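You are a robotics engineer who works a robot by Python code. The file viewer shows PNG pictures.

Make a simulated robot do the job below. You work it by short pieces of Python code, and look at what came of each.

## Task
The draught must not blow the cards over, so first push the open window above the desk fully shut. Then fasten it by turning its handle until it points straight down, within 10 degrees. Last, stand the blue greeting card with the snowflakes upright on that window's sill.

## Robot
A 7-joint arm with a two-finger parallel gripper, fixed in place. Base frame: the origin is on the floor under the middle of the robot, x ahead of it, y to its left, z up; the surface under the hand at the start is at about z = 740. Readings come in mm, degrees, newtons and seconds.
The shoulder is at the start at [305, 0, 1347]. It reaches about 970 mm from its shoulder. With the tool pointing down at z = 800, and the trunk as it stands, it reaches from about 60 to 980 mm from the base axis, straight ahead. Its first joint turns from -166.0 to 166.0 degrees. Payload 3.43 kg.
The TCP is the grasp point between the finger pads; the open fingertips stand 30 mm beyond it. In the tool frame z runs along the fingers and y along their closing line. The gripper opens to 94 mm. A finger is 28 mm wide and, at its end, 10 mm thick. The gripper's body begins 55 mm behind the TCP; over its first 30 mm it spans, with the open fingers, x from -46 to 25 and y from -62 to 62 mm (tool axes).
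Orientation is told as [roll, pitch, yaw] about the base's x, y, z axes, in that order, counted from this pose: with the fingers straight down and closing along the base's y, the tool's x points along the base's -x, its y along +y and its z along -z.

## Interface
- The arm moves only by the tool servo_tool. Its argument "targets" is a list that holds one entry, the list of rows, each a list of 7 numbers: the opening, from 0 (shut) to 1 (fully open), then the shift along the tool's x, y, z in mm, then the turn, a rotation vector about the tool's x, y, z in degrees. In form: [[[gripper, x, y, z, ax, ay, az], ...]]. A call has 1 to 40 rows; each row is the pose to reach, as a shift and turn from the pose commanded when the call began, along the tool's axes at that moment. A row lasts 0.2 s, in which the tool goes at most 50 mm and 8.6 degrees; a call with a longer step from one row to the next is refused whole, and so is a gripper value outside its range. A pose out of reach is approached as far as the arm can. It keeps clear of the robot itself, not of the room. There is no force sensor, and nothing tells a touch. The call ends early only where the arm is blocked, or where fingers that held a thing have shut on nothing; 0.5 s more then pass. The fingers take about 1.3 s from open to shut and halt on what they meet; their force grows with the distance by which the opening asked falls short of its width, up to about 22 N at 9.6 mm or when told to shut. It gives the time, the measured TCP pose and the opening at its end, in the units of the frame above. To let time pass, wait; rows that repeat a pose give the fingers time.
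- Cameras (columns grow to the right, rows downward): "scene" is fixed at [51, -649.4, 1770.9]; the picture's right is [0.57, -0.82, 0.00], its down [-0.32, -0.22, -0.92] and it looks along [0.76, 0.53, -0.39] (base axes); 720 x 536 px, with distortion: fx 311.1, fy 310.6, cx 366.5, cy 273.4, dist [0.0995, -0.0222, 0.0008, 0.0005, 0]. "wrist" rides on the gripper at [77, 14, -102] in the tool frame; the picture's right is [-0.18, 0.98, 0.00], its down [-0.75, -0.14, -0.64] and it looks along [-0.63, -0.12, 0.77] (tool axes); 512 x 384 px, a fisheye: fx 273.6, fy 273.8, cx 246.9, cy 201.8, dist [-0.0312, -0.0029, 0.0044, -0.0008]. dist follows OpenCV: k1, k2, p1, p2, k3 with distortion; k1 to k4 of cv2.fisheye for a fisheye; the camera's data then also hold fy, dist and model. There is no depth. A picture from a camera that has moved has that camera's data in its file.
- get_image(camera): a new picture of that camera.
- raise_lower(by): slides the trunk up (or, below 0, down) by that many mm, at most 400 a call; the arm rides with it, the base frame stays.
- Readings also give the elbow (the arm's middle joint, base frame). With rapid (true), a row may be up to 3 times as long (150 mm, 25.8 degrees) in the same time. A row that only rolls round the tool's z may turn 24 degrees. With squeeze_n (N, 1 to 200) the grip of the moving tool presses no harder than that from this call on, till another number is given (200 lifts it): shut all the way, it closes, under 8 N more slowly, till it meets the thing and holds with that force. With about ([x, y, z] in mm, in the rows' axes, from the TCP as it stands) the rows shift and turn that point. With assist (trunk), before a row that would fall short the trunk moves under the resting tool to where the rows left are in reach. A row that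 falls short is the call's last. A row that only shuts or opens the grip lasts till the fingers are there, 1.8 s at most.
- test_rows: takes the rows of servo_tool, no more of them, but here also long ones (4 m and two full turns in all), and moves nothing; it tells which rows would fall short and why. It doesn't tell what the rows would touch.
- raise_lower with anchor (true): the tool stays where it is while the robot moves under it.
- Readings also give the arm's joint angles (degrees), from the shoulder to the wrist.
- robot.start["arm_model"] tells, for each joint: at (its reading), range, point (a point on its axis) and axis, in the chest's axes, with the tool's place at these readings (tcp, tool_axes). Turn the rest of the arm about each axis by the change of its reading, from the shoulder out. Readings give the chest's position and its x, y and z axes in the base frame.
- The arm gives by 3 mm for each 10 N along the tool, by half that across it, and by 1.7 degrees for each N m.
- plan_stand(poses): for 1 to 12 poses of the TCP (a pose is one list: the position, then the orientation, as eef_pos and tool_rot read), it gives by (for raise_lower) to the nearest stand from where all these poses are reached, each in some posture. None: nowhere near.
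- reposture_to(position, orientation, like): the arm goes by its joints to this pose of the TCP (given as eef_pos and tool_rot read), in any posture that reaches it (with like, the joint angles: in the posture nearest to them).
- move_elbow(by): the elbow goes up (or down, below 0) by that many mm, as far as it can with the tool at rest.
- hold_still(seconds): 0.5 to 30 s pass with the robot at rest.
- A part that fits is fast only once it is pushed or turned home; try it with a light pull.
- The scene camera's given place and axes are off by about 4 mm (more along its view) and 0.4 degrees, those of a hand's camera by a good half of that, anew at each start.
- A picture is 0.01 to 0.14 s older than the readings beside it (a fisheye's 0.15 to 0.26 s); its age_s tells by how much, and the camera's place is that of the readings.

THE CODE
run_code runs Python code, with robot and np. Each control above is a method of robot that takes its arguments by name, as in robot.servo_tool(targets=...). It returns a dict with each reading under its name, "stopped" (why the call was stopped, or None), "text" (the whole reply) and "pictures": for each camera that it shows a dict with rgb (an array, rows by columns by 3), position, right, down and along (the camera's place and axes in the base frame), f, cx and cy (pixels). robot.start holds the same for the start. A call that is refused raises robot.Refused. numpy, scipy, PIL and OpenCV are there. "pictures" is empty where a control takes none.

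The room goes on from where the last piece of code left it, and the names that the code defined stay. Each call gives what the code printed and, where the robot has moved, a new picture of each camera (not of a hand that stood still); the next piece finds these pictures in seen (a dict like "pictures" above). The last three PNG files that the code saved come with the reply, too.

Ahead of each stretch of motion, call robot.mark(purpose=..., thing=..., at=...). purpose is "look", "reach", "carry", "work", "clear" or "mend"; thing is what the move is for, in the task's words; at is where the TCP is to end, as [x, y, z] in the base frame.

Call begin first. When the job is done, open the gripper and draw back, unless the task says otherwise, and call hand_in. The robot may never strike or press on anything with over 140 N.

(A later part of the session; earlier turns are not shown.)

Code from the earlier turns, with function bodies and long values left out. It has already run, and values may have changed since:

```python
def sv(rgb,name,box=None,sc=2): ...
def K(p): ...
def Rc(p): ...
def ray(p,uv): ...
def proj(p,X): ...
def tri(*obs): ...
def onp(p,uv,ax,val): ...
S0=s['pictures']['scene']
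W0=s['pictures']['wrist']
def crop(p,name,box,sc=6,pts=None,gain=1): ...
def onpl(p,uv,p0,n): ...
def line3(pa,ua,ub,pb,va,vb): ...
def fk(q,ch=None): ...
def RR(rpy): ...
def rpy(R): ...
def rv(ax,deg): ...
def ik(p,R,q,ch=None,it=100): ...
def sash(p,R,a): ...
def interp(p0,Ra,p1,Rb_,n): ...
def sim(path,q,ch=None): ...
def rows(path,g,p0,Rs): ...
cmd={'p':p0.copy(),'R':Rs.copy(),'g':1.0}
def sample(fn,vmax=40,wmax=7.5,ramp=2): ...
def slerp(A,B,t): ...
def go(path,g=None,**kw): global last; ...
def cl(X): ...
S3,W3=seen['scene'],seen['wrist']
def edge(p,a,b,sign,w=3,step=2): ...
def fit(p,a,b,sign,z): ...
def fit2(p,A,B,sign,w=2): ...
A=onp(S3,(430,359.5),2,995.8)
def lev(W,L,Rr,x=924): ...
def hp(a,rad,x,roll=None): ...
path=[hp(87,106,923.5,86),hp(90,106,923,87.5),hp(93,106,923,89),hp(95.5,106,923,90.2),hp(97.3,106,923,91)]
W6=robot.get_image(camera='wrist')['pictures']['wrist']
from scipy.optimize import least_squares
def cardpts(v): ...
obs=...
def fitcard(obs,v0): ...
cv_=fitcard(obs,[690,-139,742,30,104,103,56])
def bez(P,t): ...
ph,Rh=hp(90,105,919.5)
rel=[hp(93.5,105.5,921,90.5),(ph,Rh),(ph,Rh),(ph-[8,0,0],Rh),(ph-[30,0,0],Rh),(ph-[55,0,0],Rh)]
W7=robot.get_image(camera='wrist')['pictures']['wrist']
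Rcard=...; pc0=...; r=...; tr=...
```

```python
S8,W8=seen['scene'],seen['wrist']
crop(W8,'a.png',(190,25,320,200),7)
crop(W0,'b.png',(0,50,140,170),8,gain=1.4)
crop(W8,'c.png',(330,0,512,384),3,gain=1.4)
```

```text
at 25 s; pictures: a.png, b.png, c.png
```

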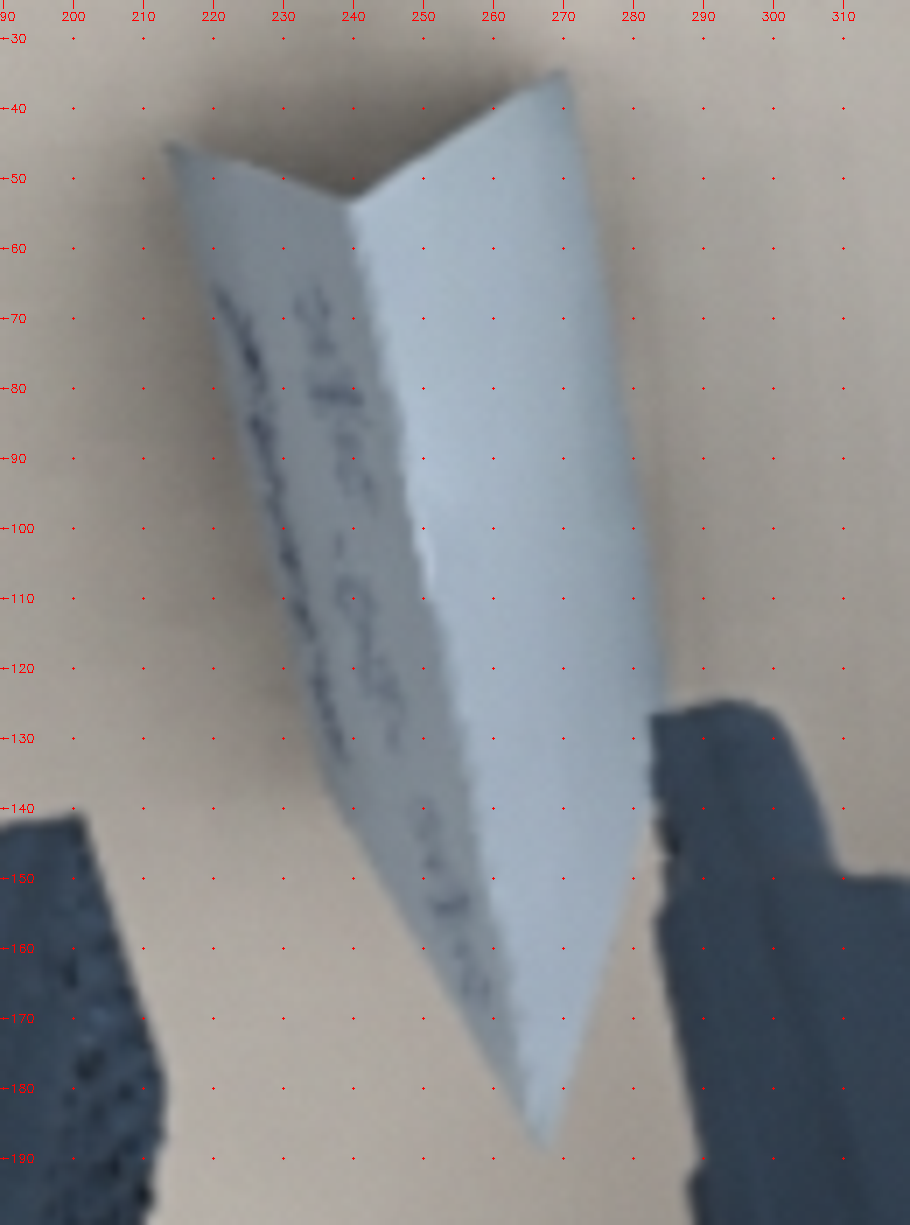

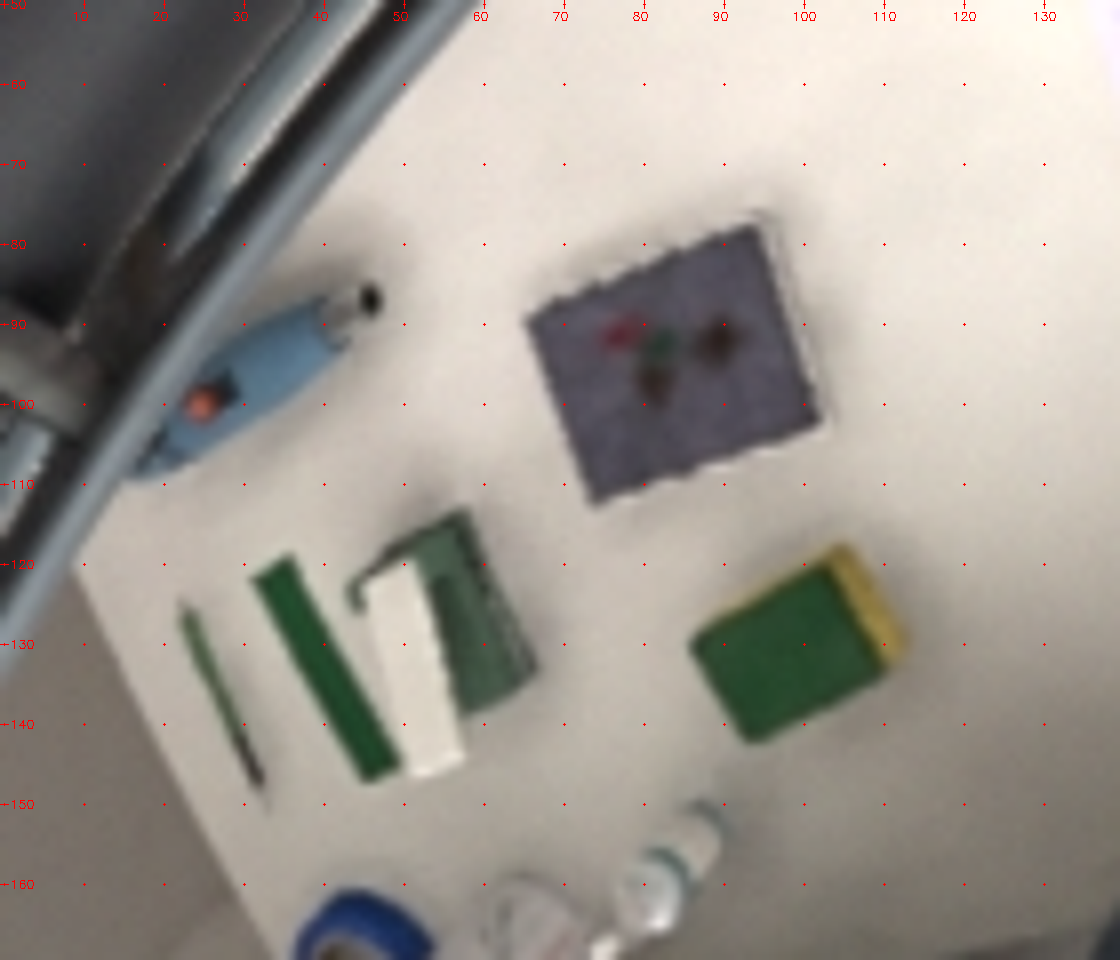

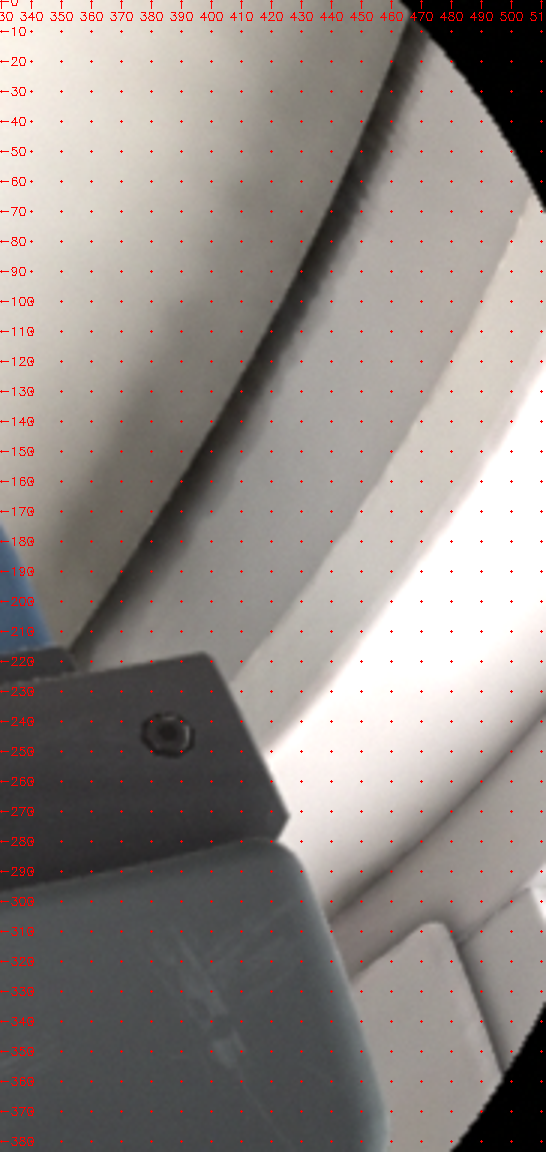

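```python
o8=[(W8,'FL',(213,45)),(W8,'BL',(270.3,34)),(W8,'TL',(239.5,53.7)),(W8,'TR',(267,189.3)),(W8,'FR',(236,138))]
c2=fitcard(obs[:9]+o8*3,cv_)
print({k:onp(W8,uv,2,740) for _,k,uv in o8 if k[0]!='T'})
f=lambda v:np.concatenate([proj(p,cardpts(np.r_[v[:2],740,v[2:]])[k])[0]-uv for p,k,uv in o8])
o=least_squares(f,np.delete(c2,2));print(o.x,o.fun)
for z in (876,880,884,888,892):
    print(z,[onp(W8,uv,2,z)[:2] for uv in [(511,119),(480,170),(450,215),(418,254)]],[onp(W0,uv,2,z)[:2] for uv in [(194,163.5),(279,149.5)]],'back',[onp(W8,uv,2,z)[:2] for uv in [(442,305),(480,270),(510,237)]])
print('sash corner',tri((W8,(476,305.5)),(S8,(405.3,368.5))))
crop(W8,'a.png',(410,100,512,330),5,gain=1.1)
```

```text
[ 694.5 -138.9  741.7   29.   104.5   99.    55.1] [ 0.7 -0.   0.4 -0.6  0.8 -0.5  0.6 -0.   1.1 -0.3  0.8  0.6  0.8  0.4
  0.3  0.4  0.6 -0.8  0.4 -0.1  0.7  0.1 -0.8 -0.  -0.4 -0.   0.4 -0.1
  0.4 -0.1  0.7  0.1 -0.8 -0.  -0.4 -0.   0.4 -0.1  0.4 -0.1  0.7  0.1
 -0.8 -0.  -0.4 -0.   0.4 -0.1]
{'FL': array([ 644.6, -107. ,  740. ]), 'BL': array([692.8, -80.1, 740. ]), 'FR': array([ 695.6, -199.1,  740. ])}
[ 694.8 -139.4   29.   105.3   99.4   55.5] [ 0.4 -0.1  0.8  0.1 -0.8 -0.  -0.3 -0.   0.4 -0. ]
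876 [array([863.9, -34.8]), array([863.4, -86.1]), array([ 867.8, -134. ]), array([ 871. , -184.2])] [array([ 856.2, -253.7]), array([856.9,  13.3])] back [array([1031.1, -272. ]), array([1026. , -189.6]), array([1022.8, -127.2])]
880 [array([857.9, -35.8]), array([857.5, -85.5]), array([ 861.7, -132. ]), array([ 864.9, -180.7])] [array([ 853.9, -252.3]), array([854.7,  13.2])] back [array([1020.1, -265.8]), array([1015.2, -185.9]), array([1012. , -125.4])]
884 [array([852. , -36.7]), array([851.6, -84.9]), array([ 855.7, -129.9]), array([ 858.7, -177.2])] [array([ 851.7, -251. ]), array([852.4,  13.1])] back [array([1009.1, -259.6]), array([1004.3, -182.2]), array([1001.3, -123.6])]
888 [array([846. , -37.7]), array([845.6, -84.4]), array([ 849.6, -127.9]), array([ 852.5, -173.6])] [array([ 849.4, -249.6]), array([850.2,  12.9])] back [array([ 998.1, -253.5]), array([ 993.5, -178.5]), array([ 990.6, -121.8])]
892 [array([840.1, -38.7]), array([839.7, -83.8]), array([ 843.5, -125.9]), array([ 846.4, -170.1])] [array([ 847.2, -248.2]), array([847.9,  12.8])] back [array([ 987.1, -247.3]), array([ 982.7, -174.8]), array([ 979.8, -120. ])]
sash corner (array([ 974.8, -197.1,  926.4]), [0.9, 0.9])
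at 25 s; pictures: a.png
```

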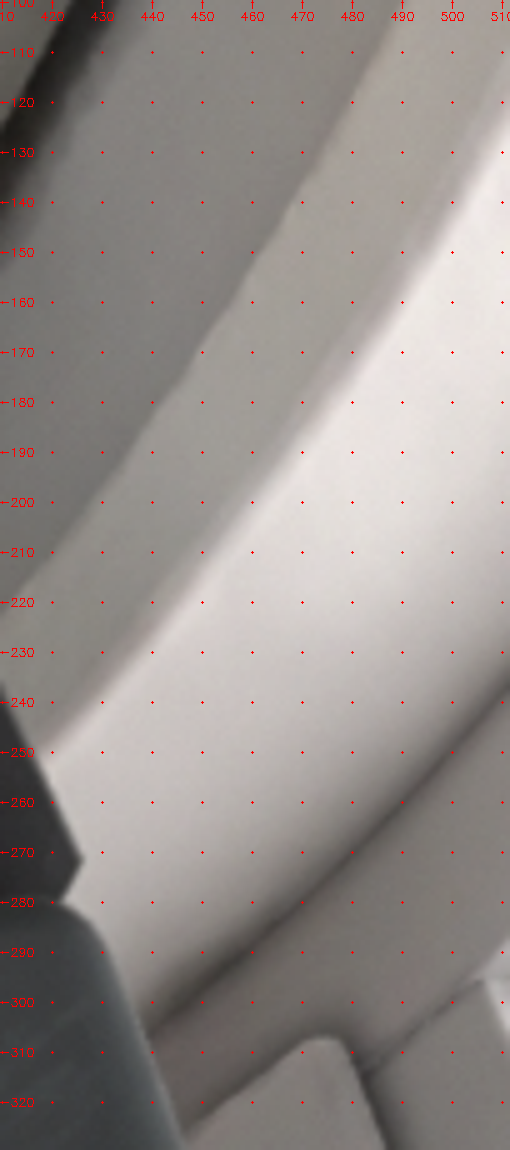

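```python
pgc=np.array([694.8,-139.4,840.]);Rg=RR([0,0,-61])
pa,Ra_=cmd['p'].copy(),cmd['R']
path=sample(lambda t:(bez([pa,pgc+[0,0,40],pgc+[0,0,20],pgc],t),slerp(Ra_,Rg,t)),vmax=22,ramp=1)
robot.mark(purpose='reach',thing='blue greeting card with the snowflakes',at=list(map(float,pgc)))
r=go(path+[path[-1]],list(np.linspace(.42,.33,len(path)))+[0],squeeze_n=3)
W9=robot.get_image(camera='wrist')['pictures']['wrist'];crop(W9,'a.png',(150,10,350,260),4)
```

```text
time_s: 27.8
eef_pos: [695.0, -136.2, 841.1]
tool_rot: [0.0, -0.1, -61.2]
grip_width: 17.6
joint angles: [86.5, 43.3, -103.1, 108.5, -138.0, 94.7, -93.4]
elbow: [357.9, -267.0, 1046.6]
joints allow a turn about the tool's z of: [290.0, -120.0]
trunk travel left (down, up): [-462.0, 28.0]
chest position: [306.2, 0.4, 1345.4]
chest axes: [[1.0, 0.0, -0.0013], [0.0, 1.0, 0.0004], [0.0013, -0.0004, 1.0]]
stopped None n 5 cmd [ 694.8 -139.4  840. ] err [0.2 3.2 1.1] [-0.1 -0.  -0.2]
at 28 s; pictures: scene, wrist, a.png
```

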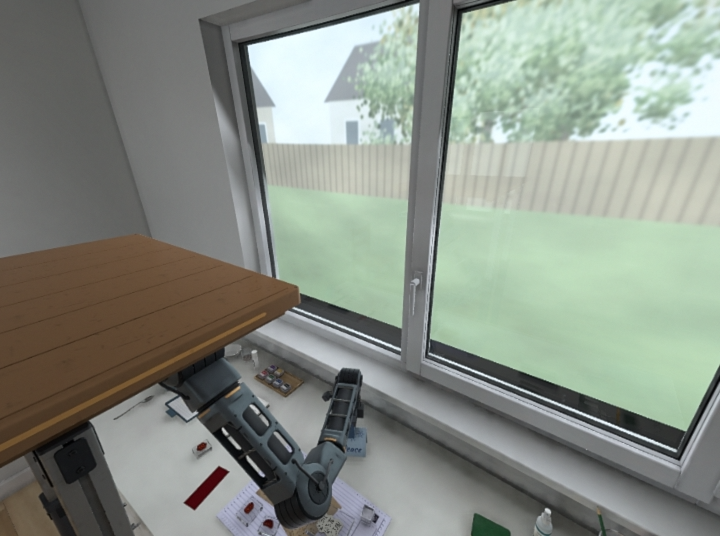

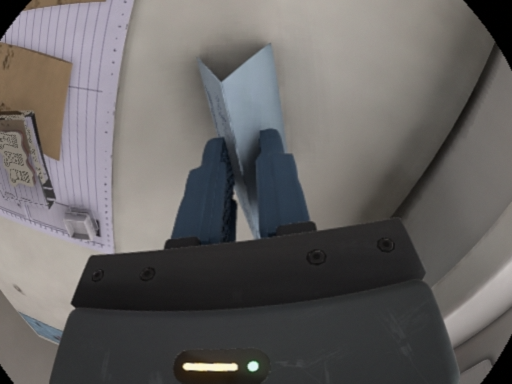

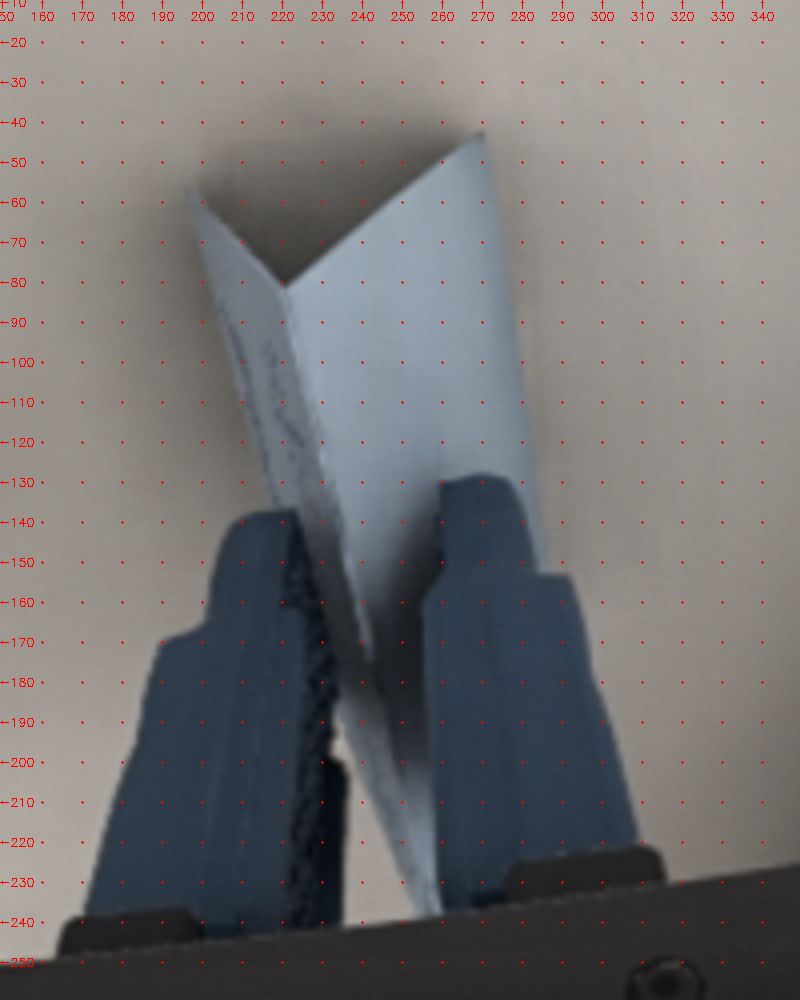

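```python
pl=np.array([906.,-370,987]);Rp=RR([0,0,-90])
robot.mark(purpose='carry',thing='blue greeting card with the snowflakes',at=list(map(float,pl)))
r=go([(pgc+[0,0,z],Rg) for z in (4,13,28)],0)
W10=robot.get_image(camera='wrist')['pictures']['wrist'];crop(W10,'a.png',(150,10,350,260),4)
pa=cmd['p'].copy()
def sm(t): return t*t*(3-2*t)
carry=sample(lambda t:(bez([pa,[695,-145,1030],[740,-340,1045],[900,-370,1050],pl+[0,0,16]],t),slerp(Rg,Rp,sm(t))),vmax=32,ramp=3)
print(robot.test_rows(targets=[rows(carry+[(pl,Rp)],0,cmd['p'],cmd['R'])])['text'])
sim(carry,last['joint angles'])
```

```text
time_s: 28.9
eef_pos: [694.4, -137.1, 869.6]
tool_rot: [-0.1, -0.1, -61.1]
grip_width: 17.6
joint angles: [85.9, 46.0, -102.0, 111.9, -135.0, 96.8, -90.9]
elbow: [364.0, -280.7, 1060.2]
joints allow a turn about the tool's z of: [290.0, -120.0]
trunk travel left (down, up): [-462.0, 28.0]
chest position: [306.2, 0.3, 1345.5]
chest axes: [[1.0, 0.0, -0.0013], [0.0, 1.0, 0.0004], [0.0013, -0.0004, 1.0]]
stopped None n 3 cmd [ 694.8 -139.4  868. ] err [-0.4  2.3  1.6] [-0.1  0.  -0.1]
every row is in reach
[ 694.8 -139.8  875.6] [  85.7   46.3 -101.4  111.8 -134.4   97.1  -91.2] 0.0 elb [ 365.2 -282.  1063.7] wr [ 694.8 -139.9 1080.6]
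[ 695.2 -141.7  890.6] [  85.4   47.  -100.   113.2 -133.2   98.7  -90.6] 0.0 elb [ 367.2 -285.8 1068. ] wr [ 695.2 -141.8 1095.6]
[ 696.5 -147.1  912.5] [  85.    48.2  -97.7  114.8 -131.2  100.9  -89.9] 0.0 elb [ 370.4 -291.9 1075.1] wr [ 696.5 -147.2 1117.5]
[ 700.2 -159.3  939.9] [  84.3   49.9  -94.1  115.8 -128.4  103.4  -89.2] 0.0 elb [ 375.1 -300.4 1085.7] wr [ 700.2 -159.4 1144.9]
[ 706.5 -176.5  963.9] [  83.5   51.7  -90.4  115.5 -125.6  105.2  -88.9] 0.0 elb [ 380.2 -309.  1097.4] wr [ 706.5 -176.6 1168.9]
[ 715.5 -197.2  983.9] [  82.6   53.5  -86.9  113.8 -123.3  106.2  -89. ] 0.0 elb [ 386.2 -317.  1109.6] wr [ 715.5 -197.3 1188.9]
[ 727.3 -219.9 1000.1] [  81.5   55.3  -83.7  111.  -121.4  106.7  -89.4] 0.0 elb [ 393.5 -324.  1122. ] wr [ 727.2 -220.  1205.1]
[ 741.5 -243.4 1012.7] [  80.    57.2  -80.9  107.1 -120.   106.6  -89.9] 0.0 elb [ 402.8 -329.7 1134.3] wr [ 741.5 -243.4 1217.7]
[ 758.3 -266.7 1022.3] [  78.2   59.   -78.4  102.2 -119.1  106.1  -90.5] 0.0 elb [ 414.6 -333.7 1146.5] wr [ 758.2 -266.8 1227.3]
[ 777.3 -289.2 1029.1] [  75.9   60.7  -76.3   96.6 -118.6  105.2  -91.2] 0.0 elb [ 429.  -335.7 1158.6] wr [ 777.2 -289.2 1234.1]
[ 798.5 -310.3 1033.3] [  73.2   62.5  -74.4   90.2 -118.3  103.9  -91.9] 0.0 elb [ 446.5 -335.5 1170.7] wr [ 798.4 -310.3 1238.4]
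[ 821.8 -329.4 1035.1] [  69.9   64.3  -72.8   83.  -118.3  102.2  -92.6] 0.0 elb [ 467.  -332.4 1182.9] wr [ 821.7 -329.5 1240.1]
[ 846.9 -346.2 1033.9] [  66.1   66.   -71.5   74.8 -118.4  100.   -93.5] 0.0 elb [ 490.8 -325.7 1195. ] wr [ 846.8 -346.3 1238.9]
[ 873.4 -359.7 1028.9] [  61.6   67.7  -70.3   65.6 -118.6   97.3  -94.7] 0.0 elb [ 517.9 -314.4 1206.9] wr [ 873.3 -359.8 1233.9]
[ 893.1 -367.  1020.4] [  57.7   68.8  -69.6   57.8 -118.7   94.7  -96. ] 0.0 elb [ 539.8 -301.9 1214.6] wr [ 893.  -367.1 1225.4]
[ 903.6 -369.7 1010.1] [  55.4   69.1  -69.4   53.  -118.9   92.7  -97.1] 0.0 elb [ 552.6 -292.6 1216.8] wr [ 903.5 -369.7 1215.1]
[ 906. -370. 1003.] [  54.7   68.9  -69.5   51.4 -119.    91.8  -97.6] 0.0 elb [ 555.9 -289.2 1215.5] wr [ 905.9 -370.1 1208. ]
at 29 s; pictures: scene, wrist, a.png
```

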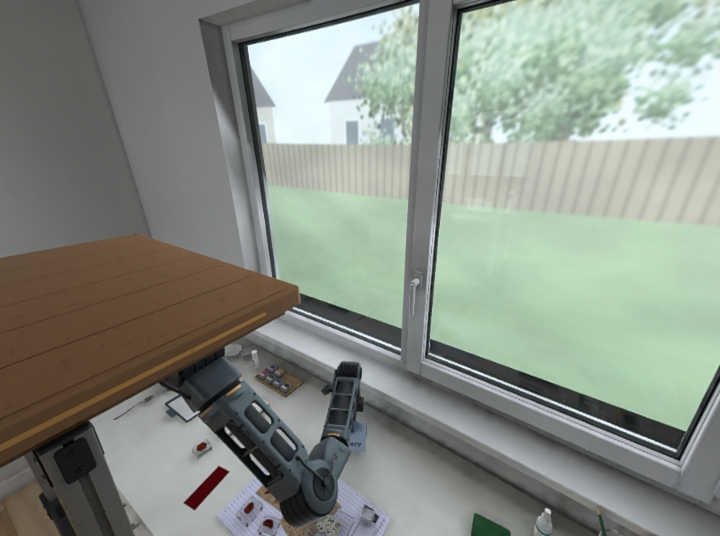

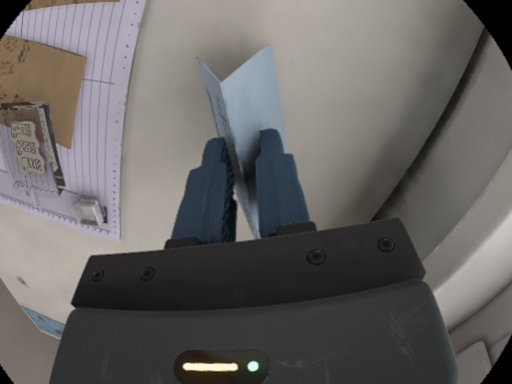

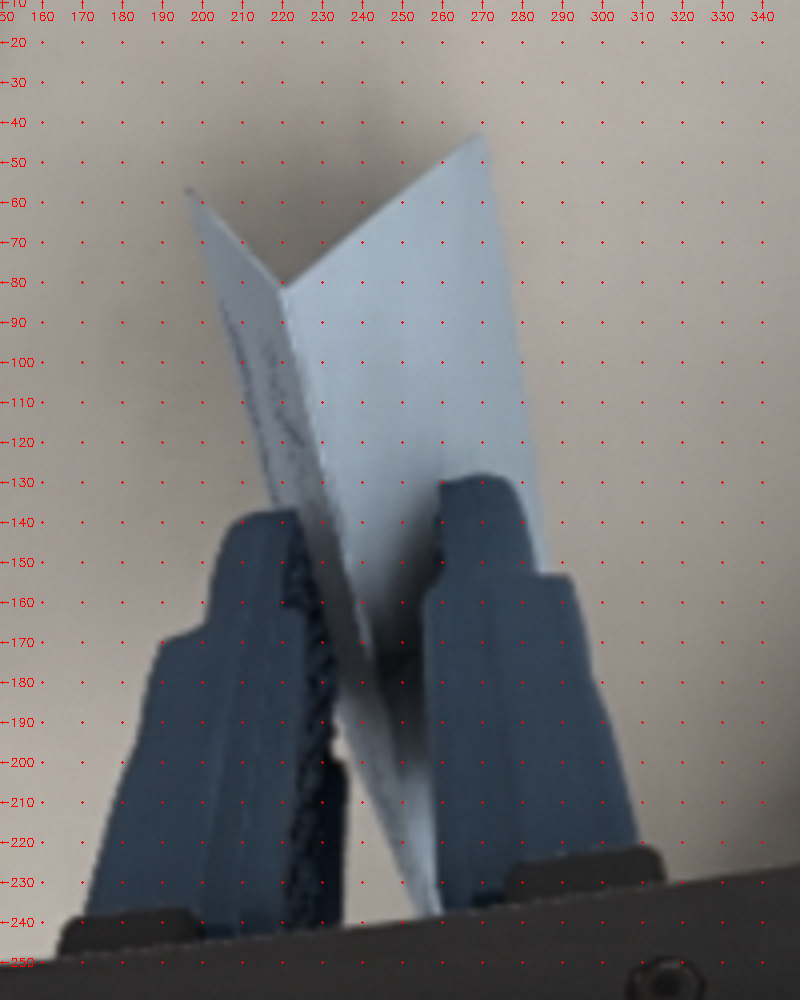

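```python
r=go(carry,0)
W11=robot.get_image(camera='wrist')['pictures']['wrist'];crop(W11,'a.png',(60,0,460,280),3)
S11=robot.get_image(camera='scene')['pictures']['scene'];crop(S11,'b.png',(380,330,490,450),9,gain=1.2)
```

```text
time_s: 32.7
eef_pos: [904.4, -371.0, 1002.9]
tool_rot: [0.0, -0.1, -90.1]
grip_width: 17.6
joint angles: [56.6, 73.4, -80.1, 52.9, -109.2, 87.5, -94.7]
elbow: [551.5, -306.4, 1239.0]
joints allow a turn about the tool's z of: [280.0, -70.0]
trunk travel left (down, up): [-462.0, 28.0]
chest position: [306.1, -1.3, 1347.0]
chest axes: [[1.0, 0.0001, -0.0016], [-0.0001, 1.0, 0.0007], [0.0016, -0.0007, 1.0]]
stopped None n 17 cmd [ 906. -370. 1003.] err [-1.6 -1.  -0.1] [-0.1  0.  -0.1]
at 33 s; pictures: scene, wrist, a.png, b.png
```

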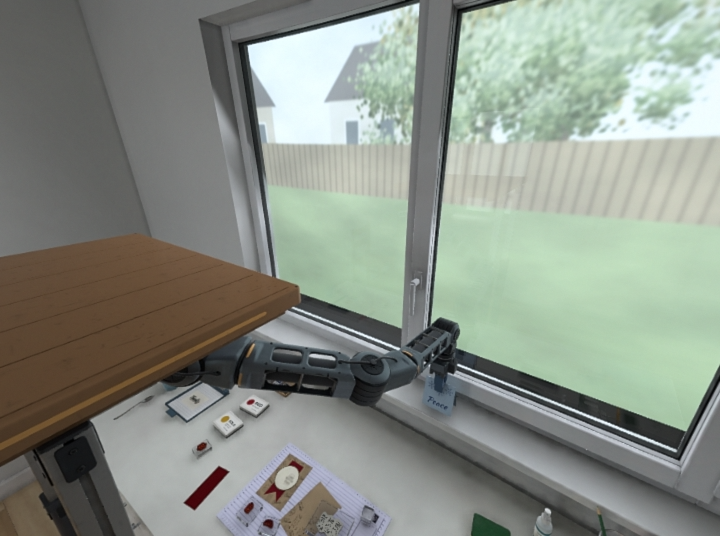

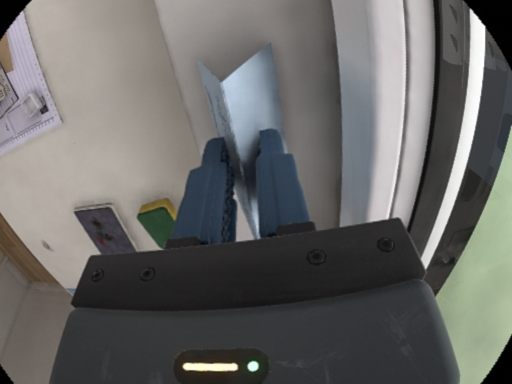

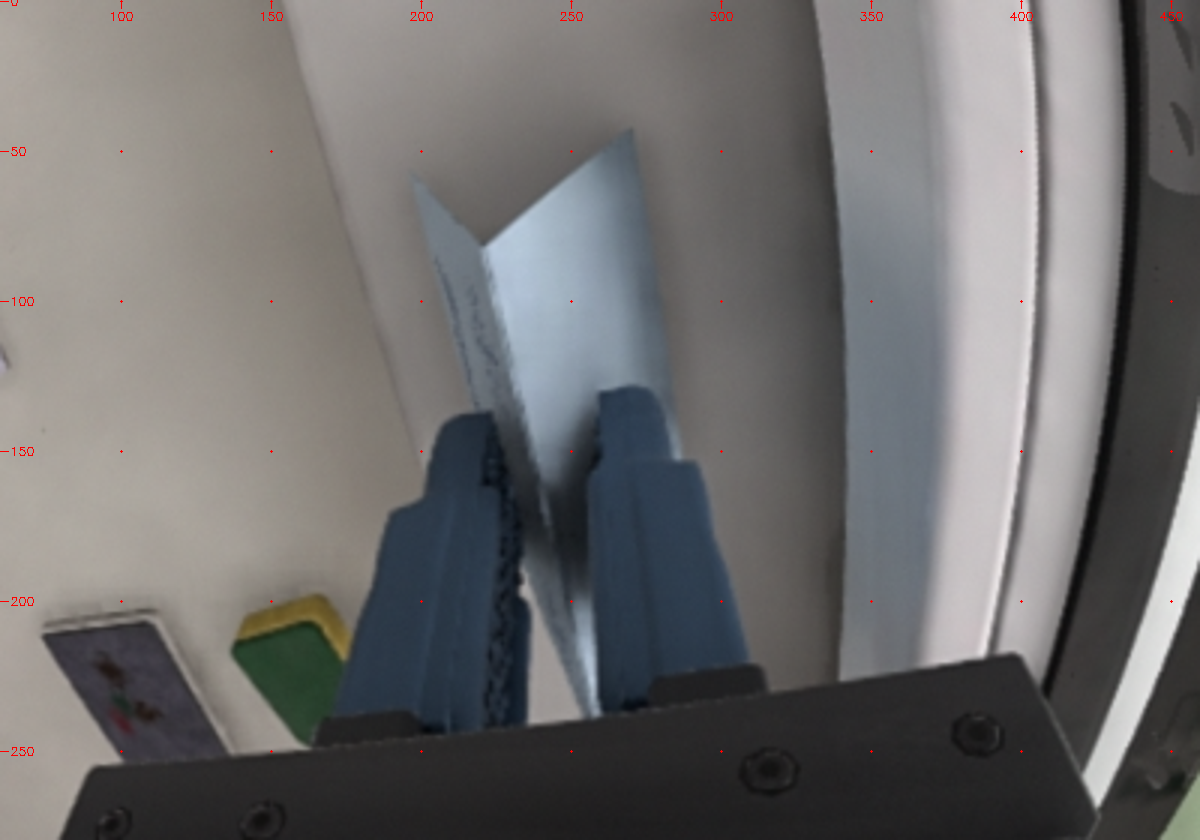

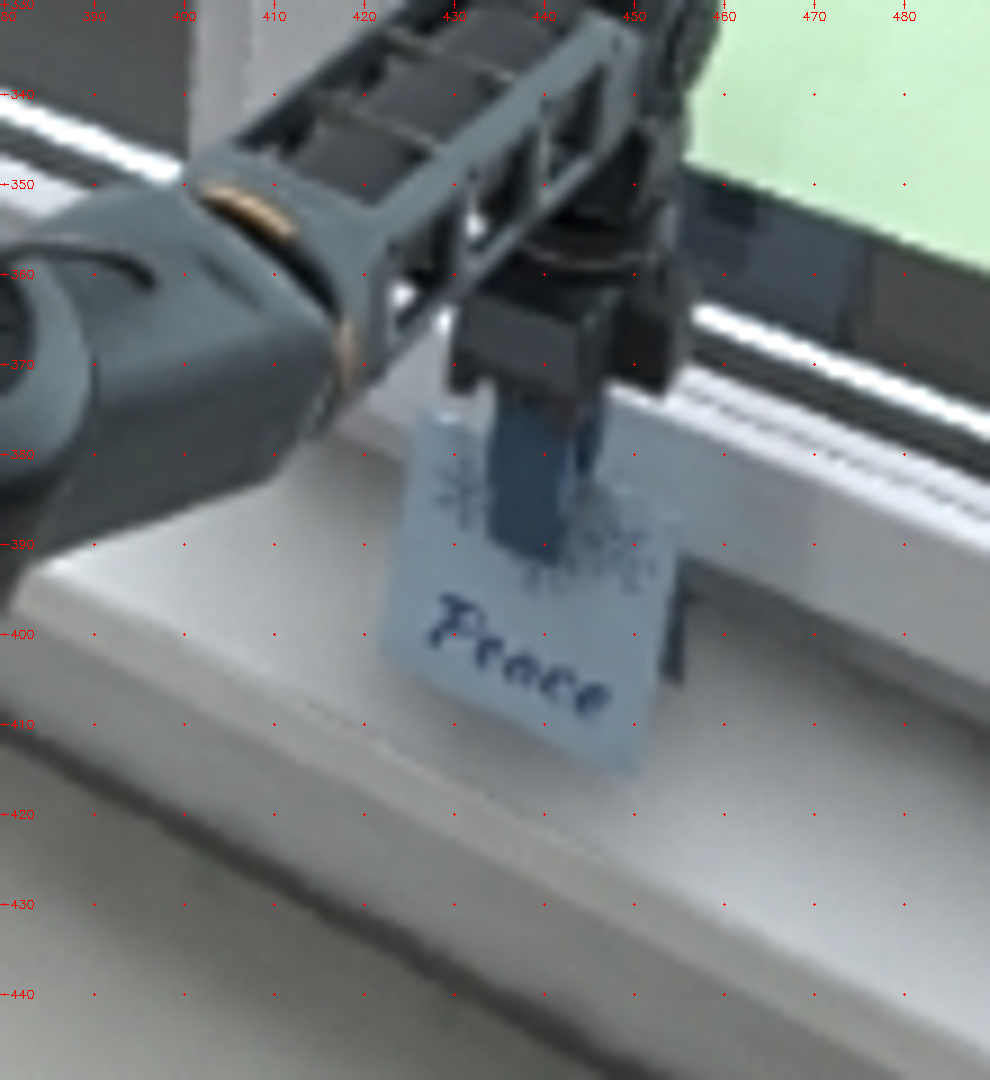

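```python
FL=onp(W11,(196,56),2,901.8);print('FL',FL,'BL',onp(W11,(270.3,42),2,901.8))
print('card bottom via scene',[onp(S11,uv,0,FL[0]) for uv in [(421.7,402.3),(450,416)]], onp(S11,(455.3,406),0,FL[0]+55.5))
for z in (880,885,890):
    e=[onp(W11,uv,2,z) for uv in [(154.5,0),(168,50),(184.5,105),(199,150)]];xe=np.mean([p[0] for p in e])
    print(z,[p[:2] for p in e],[onp(S11,uv,0,xe)[2].round(1) for uv in [(385,394.3),(410,406),(450,426),(485,443)]],[onp(W8,uv,0,xe)[2].round(1) for uv in [(511,116),(480,168),(450,213),(418,252)]])
```

```text
FL [ 876.8 -316.5  901.8] BL [ 931.9 -316.9  901.8]
card bottom via scene [array([ 876.8, -316.5,  901.3]), array([ 876.8, -420.2,  903.4])] [ 932.3 -419.   900.1]
880 [array([ 851. , -260.2]), array([ 850.8, -307.3]), array([ 851. , -359.8]), array([ 851.4, -407. ])] [np.float64(880.8), np.float64(886.3), np.float64(889.6), np.float64(894.9)] [np.float64(883.3), np.float64(883.3), np.float64(885.8), np.float64(887.4)]
885 [array([ 852.5, -260.9]), array([ 852.4, -307. ]), array([ 852.6, -358.3]), array([ 852.9, -404.5])] [np.float64(879.2), np.float64(884.6), np.float64(888.0), np.float64(893.3)] [np.float64(882.3), np.float64(882.2), np.float64(884.8), np.float64(886.5)]
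890 [array([ 854.1, -261.7]), array([ 853.9, -306.6]), array([ 854.1, -356.8]), array([ 854.4, -401.9])] [np.float64(877.5), np.float64(882.9), np.float64(886.3), np.float64(891.6)] [np.float64(881.2), np.float64(881.2), np.float64(883.7), np.float64(885.5)]
at 33 s; pictures: none, as the robot has not moved
```

```python
robot.mark(purpose='carry',thing='blue greeting card with the snowflakes',at=[908,-370,984.5])
r=go([(np.array([x,-370,z]),Rp) for x,z in [(907,999),(908,993),(908,988.5),(908,986),(908,984.5)]],0)
W12=robot.get_image(camera='wrist')['pictures']['wrist'];crop(W12,'a.png',(60,0,460,280),3)
S12=robot.get_image(camera='scene')['pictures']['scene'];crop(S12,'b.png',(380,330,490,450),9,gain=1.2)
```

```text
time_s: 33.8
eef_pos: [908.5, -370.7, 990.2]
tool_rot: [0.0, -0.2, -90.0]
grip_width: 17.6
joint angles: [55.2, 72.8, -80.4, 49.9, -109.4, 85.9, -96.0]
elbow: [557.9, -296.6, 1235.5]
joints allow a turn about the tool's z of: [280.0, -70.0]
trunk travel left (down, up): [-462.0, 28.0]
chest position: [305.6, -1.0, 1347.3]
chest axes: [[1.0, 0.0, -0.0013], [0.0, 1.0, 0.0005], [0.0013, -0.0005, 1.0]]
stopped None n 5 cmd [ 908.  -370.   984.5] err [ 0.5 -0.7  5.7] [-0.2 -0.  -0. ]
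at 34 s; pictures: scene, wrist, a.png, b.png
```

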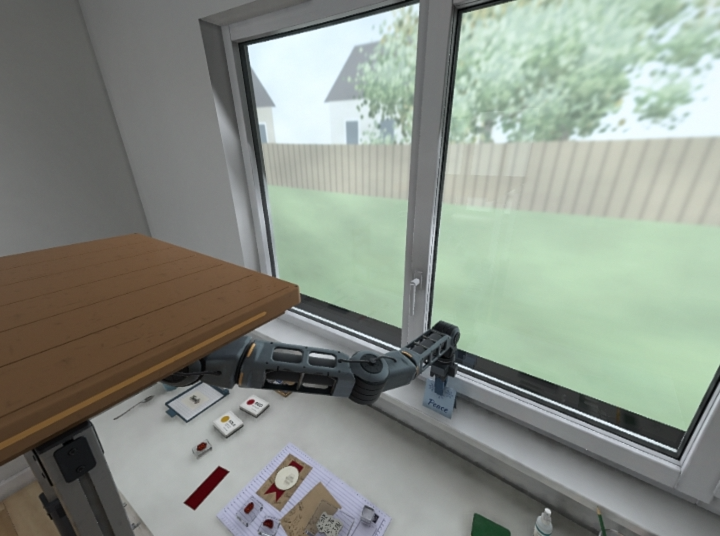

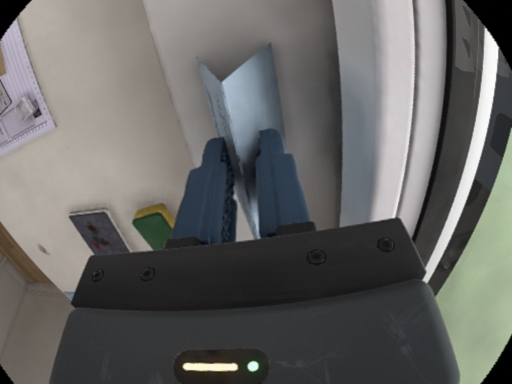

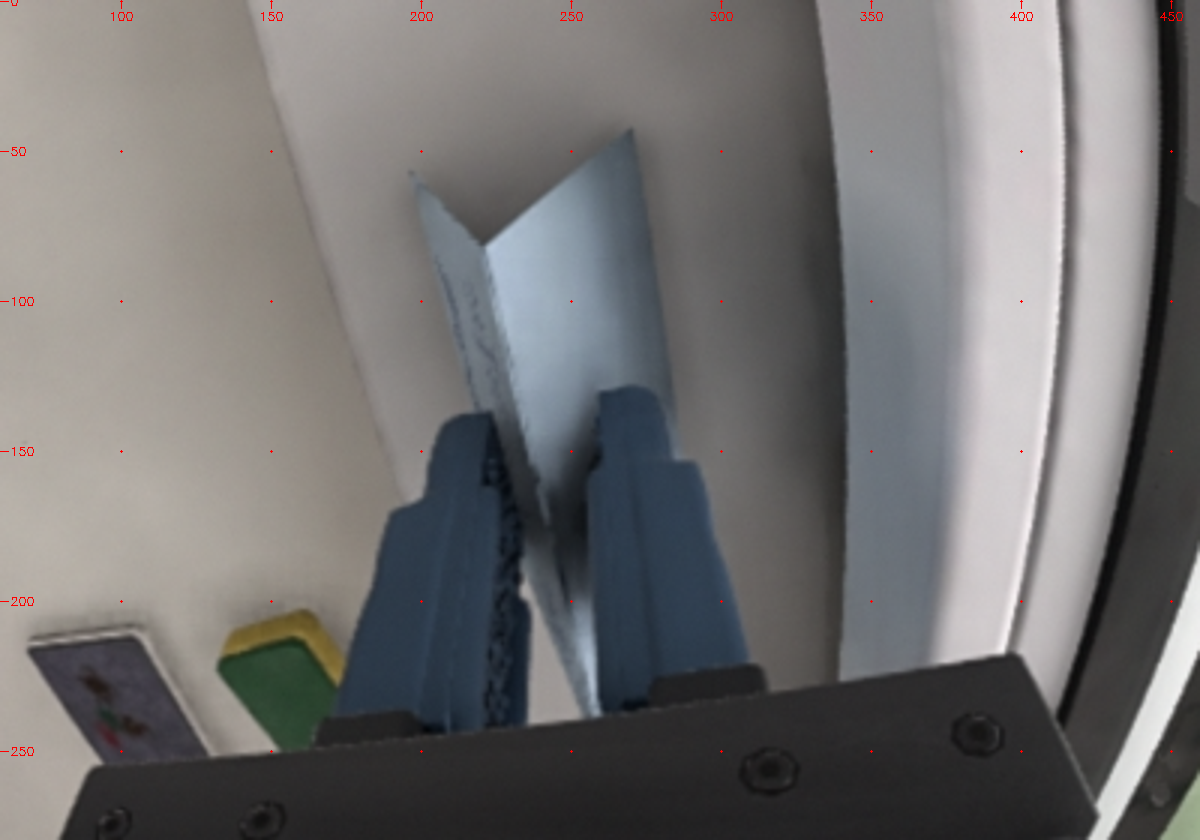

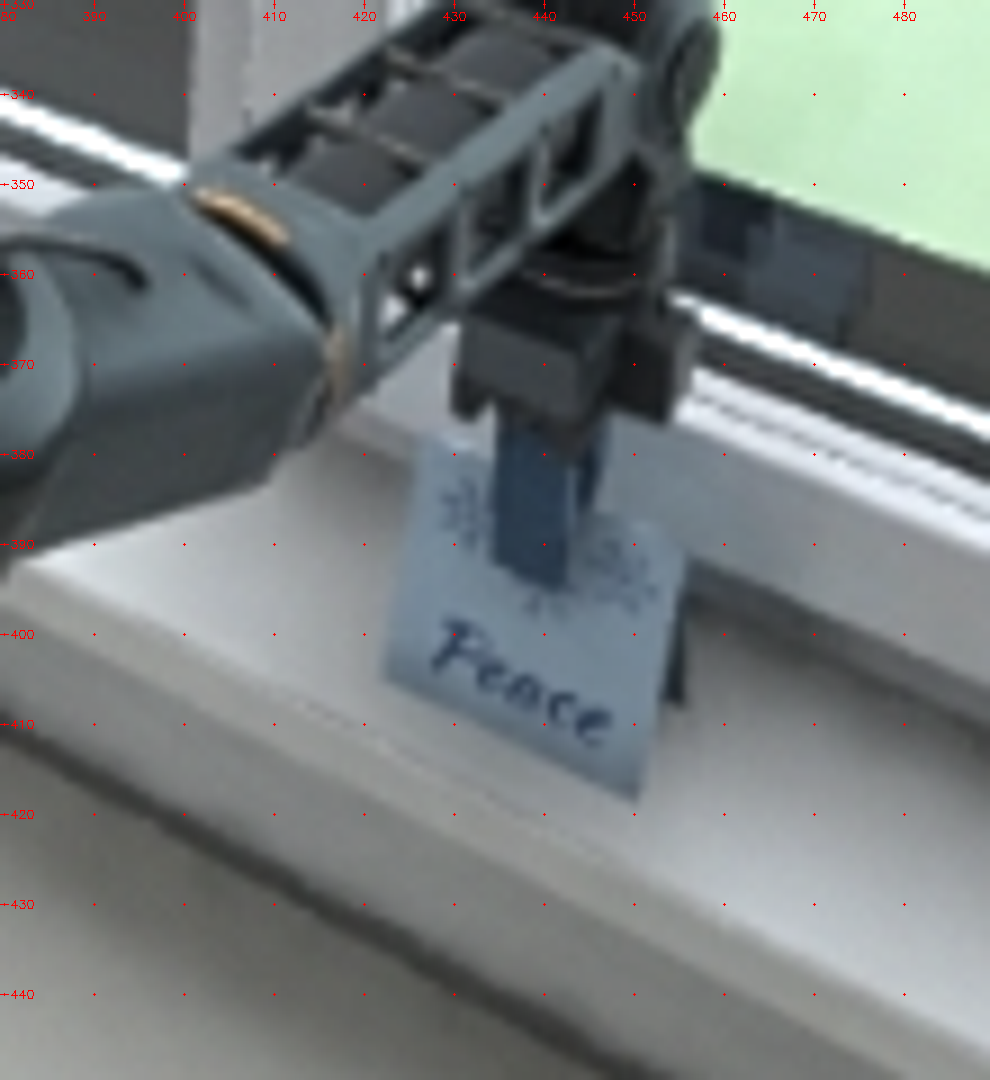

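```python
def vedge(p,a,b,sign,w=3):
    g=p['rgb'].astype(float);g=g[...,2]-g[...,0]*.7;out=[]
    for y in range(int(a[1]),int(b[1])):
        x0=a[0]+(b[0]-a[0])*(y-a[1])/(b[1]-a[1]);x=int(round(x0))
        dd=sign*np.diff(g[y,x-w-1:x+w+2]);i=np.argmax(dd[1:-1])+1;ww=np.clip(dd[i-1:i+2],1e-6,None)
        out.append(x-w-1+.5+(ww@np.arange(i-1,i+2))/ww.sum()-x0)
    return round(float(np.median(out)),2)
for W in (W9,W10,W11,W12):
    print(vedge(W,(262,49),(226,77),1),vedge(W,(272,55),(281,105),-1),vedge(W,(200,70),(216,130),1))
print([onp(S12,uv,0,881) for uv in [(422.3,404.7),(450.3,418.5)]])
print(fit2(S12,[852.5,-300,887],[856,-700,887],-1), fit2(S8,[852.5,-60,885],[853,-280,885],-1))
```

```text
-0.93 -0.04 -0.85
-0.7 0.15 -0.75
-0.73 -0.05 -0.97
-0.76 -0.61 -0.82
[array([ 881. , -317.8,  887.6]), array([ 881. , -421. ,  889.1])]
(0.07, 853.2, 854.0, 2.29) (0.43, 853.1, 858.1, 0.34)
at 34 s; pictures: none, as the robot has not moved
```

```python
pa=np.array([908,-370,988.]);pe=np.array([770,-350,1085.])
up=sample(lambda t:(bez([pa,pa+[0,0,70],pa+[0,0,100],pe],t),Rp),vmax=32,ramp=2)
print(np.array([p for p,_ in up]))
print(robot.test_rows(targets=[rows(up,.45,cmd['p'],cmd['R'])])['text'])
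robot.mark(purpose='clear',thing='blue greeting card with the snowflakes',at=list(map(float,pe)))
r=go([(cmd['p'],Rp)]+up,.45)
S13=robot.get_image(camera='scene')['pictures']['scene'];crop(S13,'b.png',(370,255,500,450),6,gain=1.2)
print(fit2(S13,onp(S3,(480,380),2,995.8),[1004,-930,995.8],1))
```

```text
[[ 908.  -370.   997.8]
 [ 907.5 -369.9 1017.5]
 [ 902.4 -369.2 1046.4]
 [ 884.3 -366.6 1068.9]
 [ 857.2 -362.6 1079.4]
 [ 828.3 -358.5 1083.7]
 [ 799.2 -354.2 1085.1]
 [ 779.7 -351.4 1085.2]
 [ 770.  -350.  1085. ]]
every row is in reach
time_s: 36.9
eef_pos: [768.6, -349.9, 1084.6]
tool_rot: [-0.1, -0.2, -90.0]
grip_width: 42.7
joint angles: [79.9, 75.4, -82.0, 92.8, -104.6, 98.4, -79.2]
elbow: [412.4, -374.0, 1250.9]
joints allow a turn about the tool's z of: [260.0, -90.0]
trunk travel left (down, up): [-462.0, 28.0]
chest position: [306.1, -1.4, 1344.3]
chest axes: [[1.0, 0.0, -0.0014], [0.0, 1.0, 0.0008], [0.0014, -0.0008, 1.0]]
stopped None n 10 cmd [ 770. -350. 1085.] err [-1.4  0.1 -0.4] [-0.2  0.1 -0. ]
(0.53, 998.7, 1004.8, 0.37)
at 37 s; pictures: scene, wrist, b.png
```

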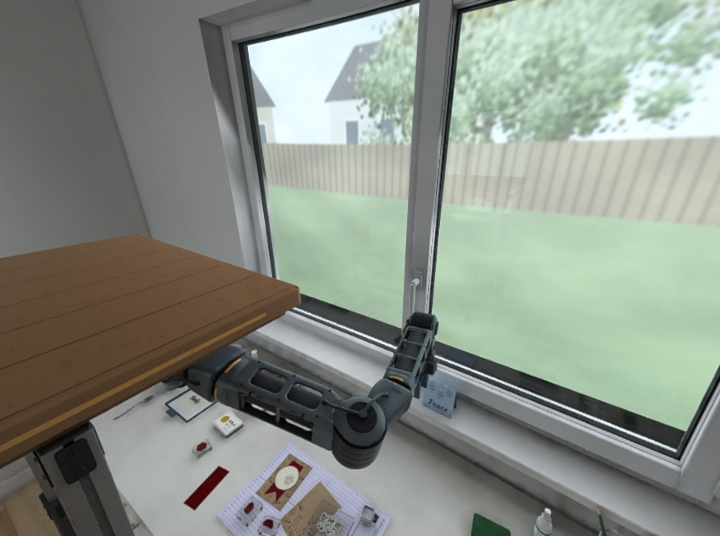

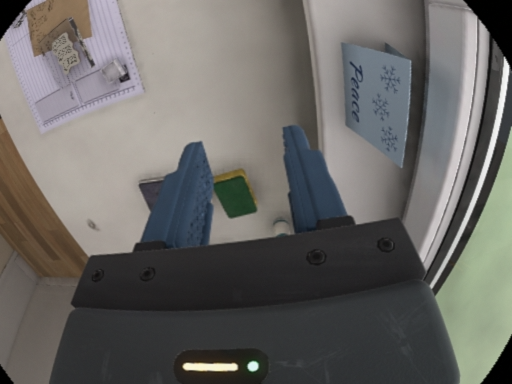

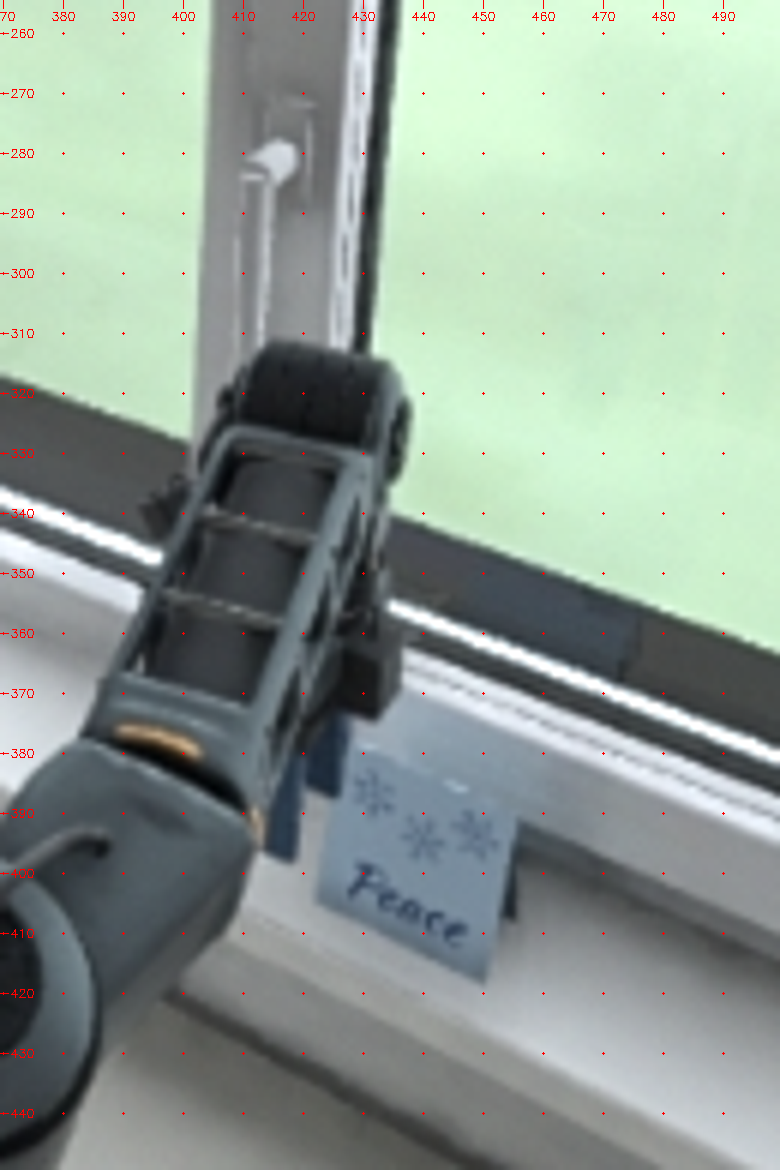

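Request:
hand_in()

```text
Handed in.
```

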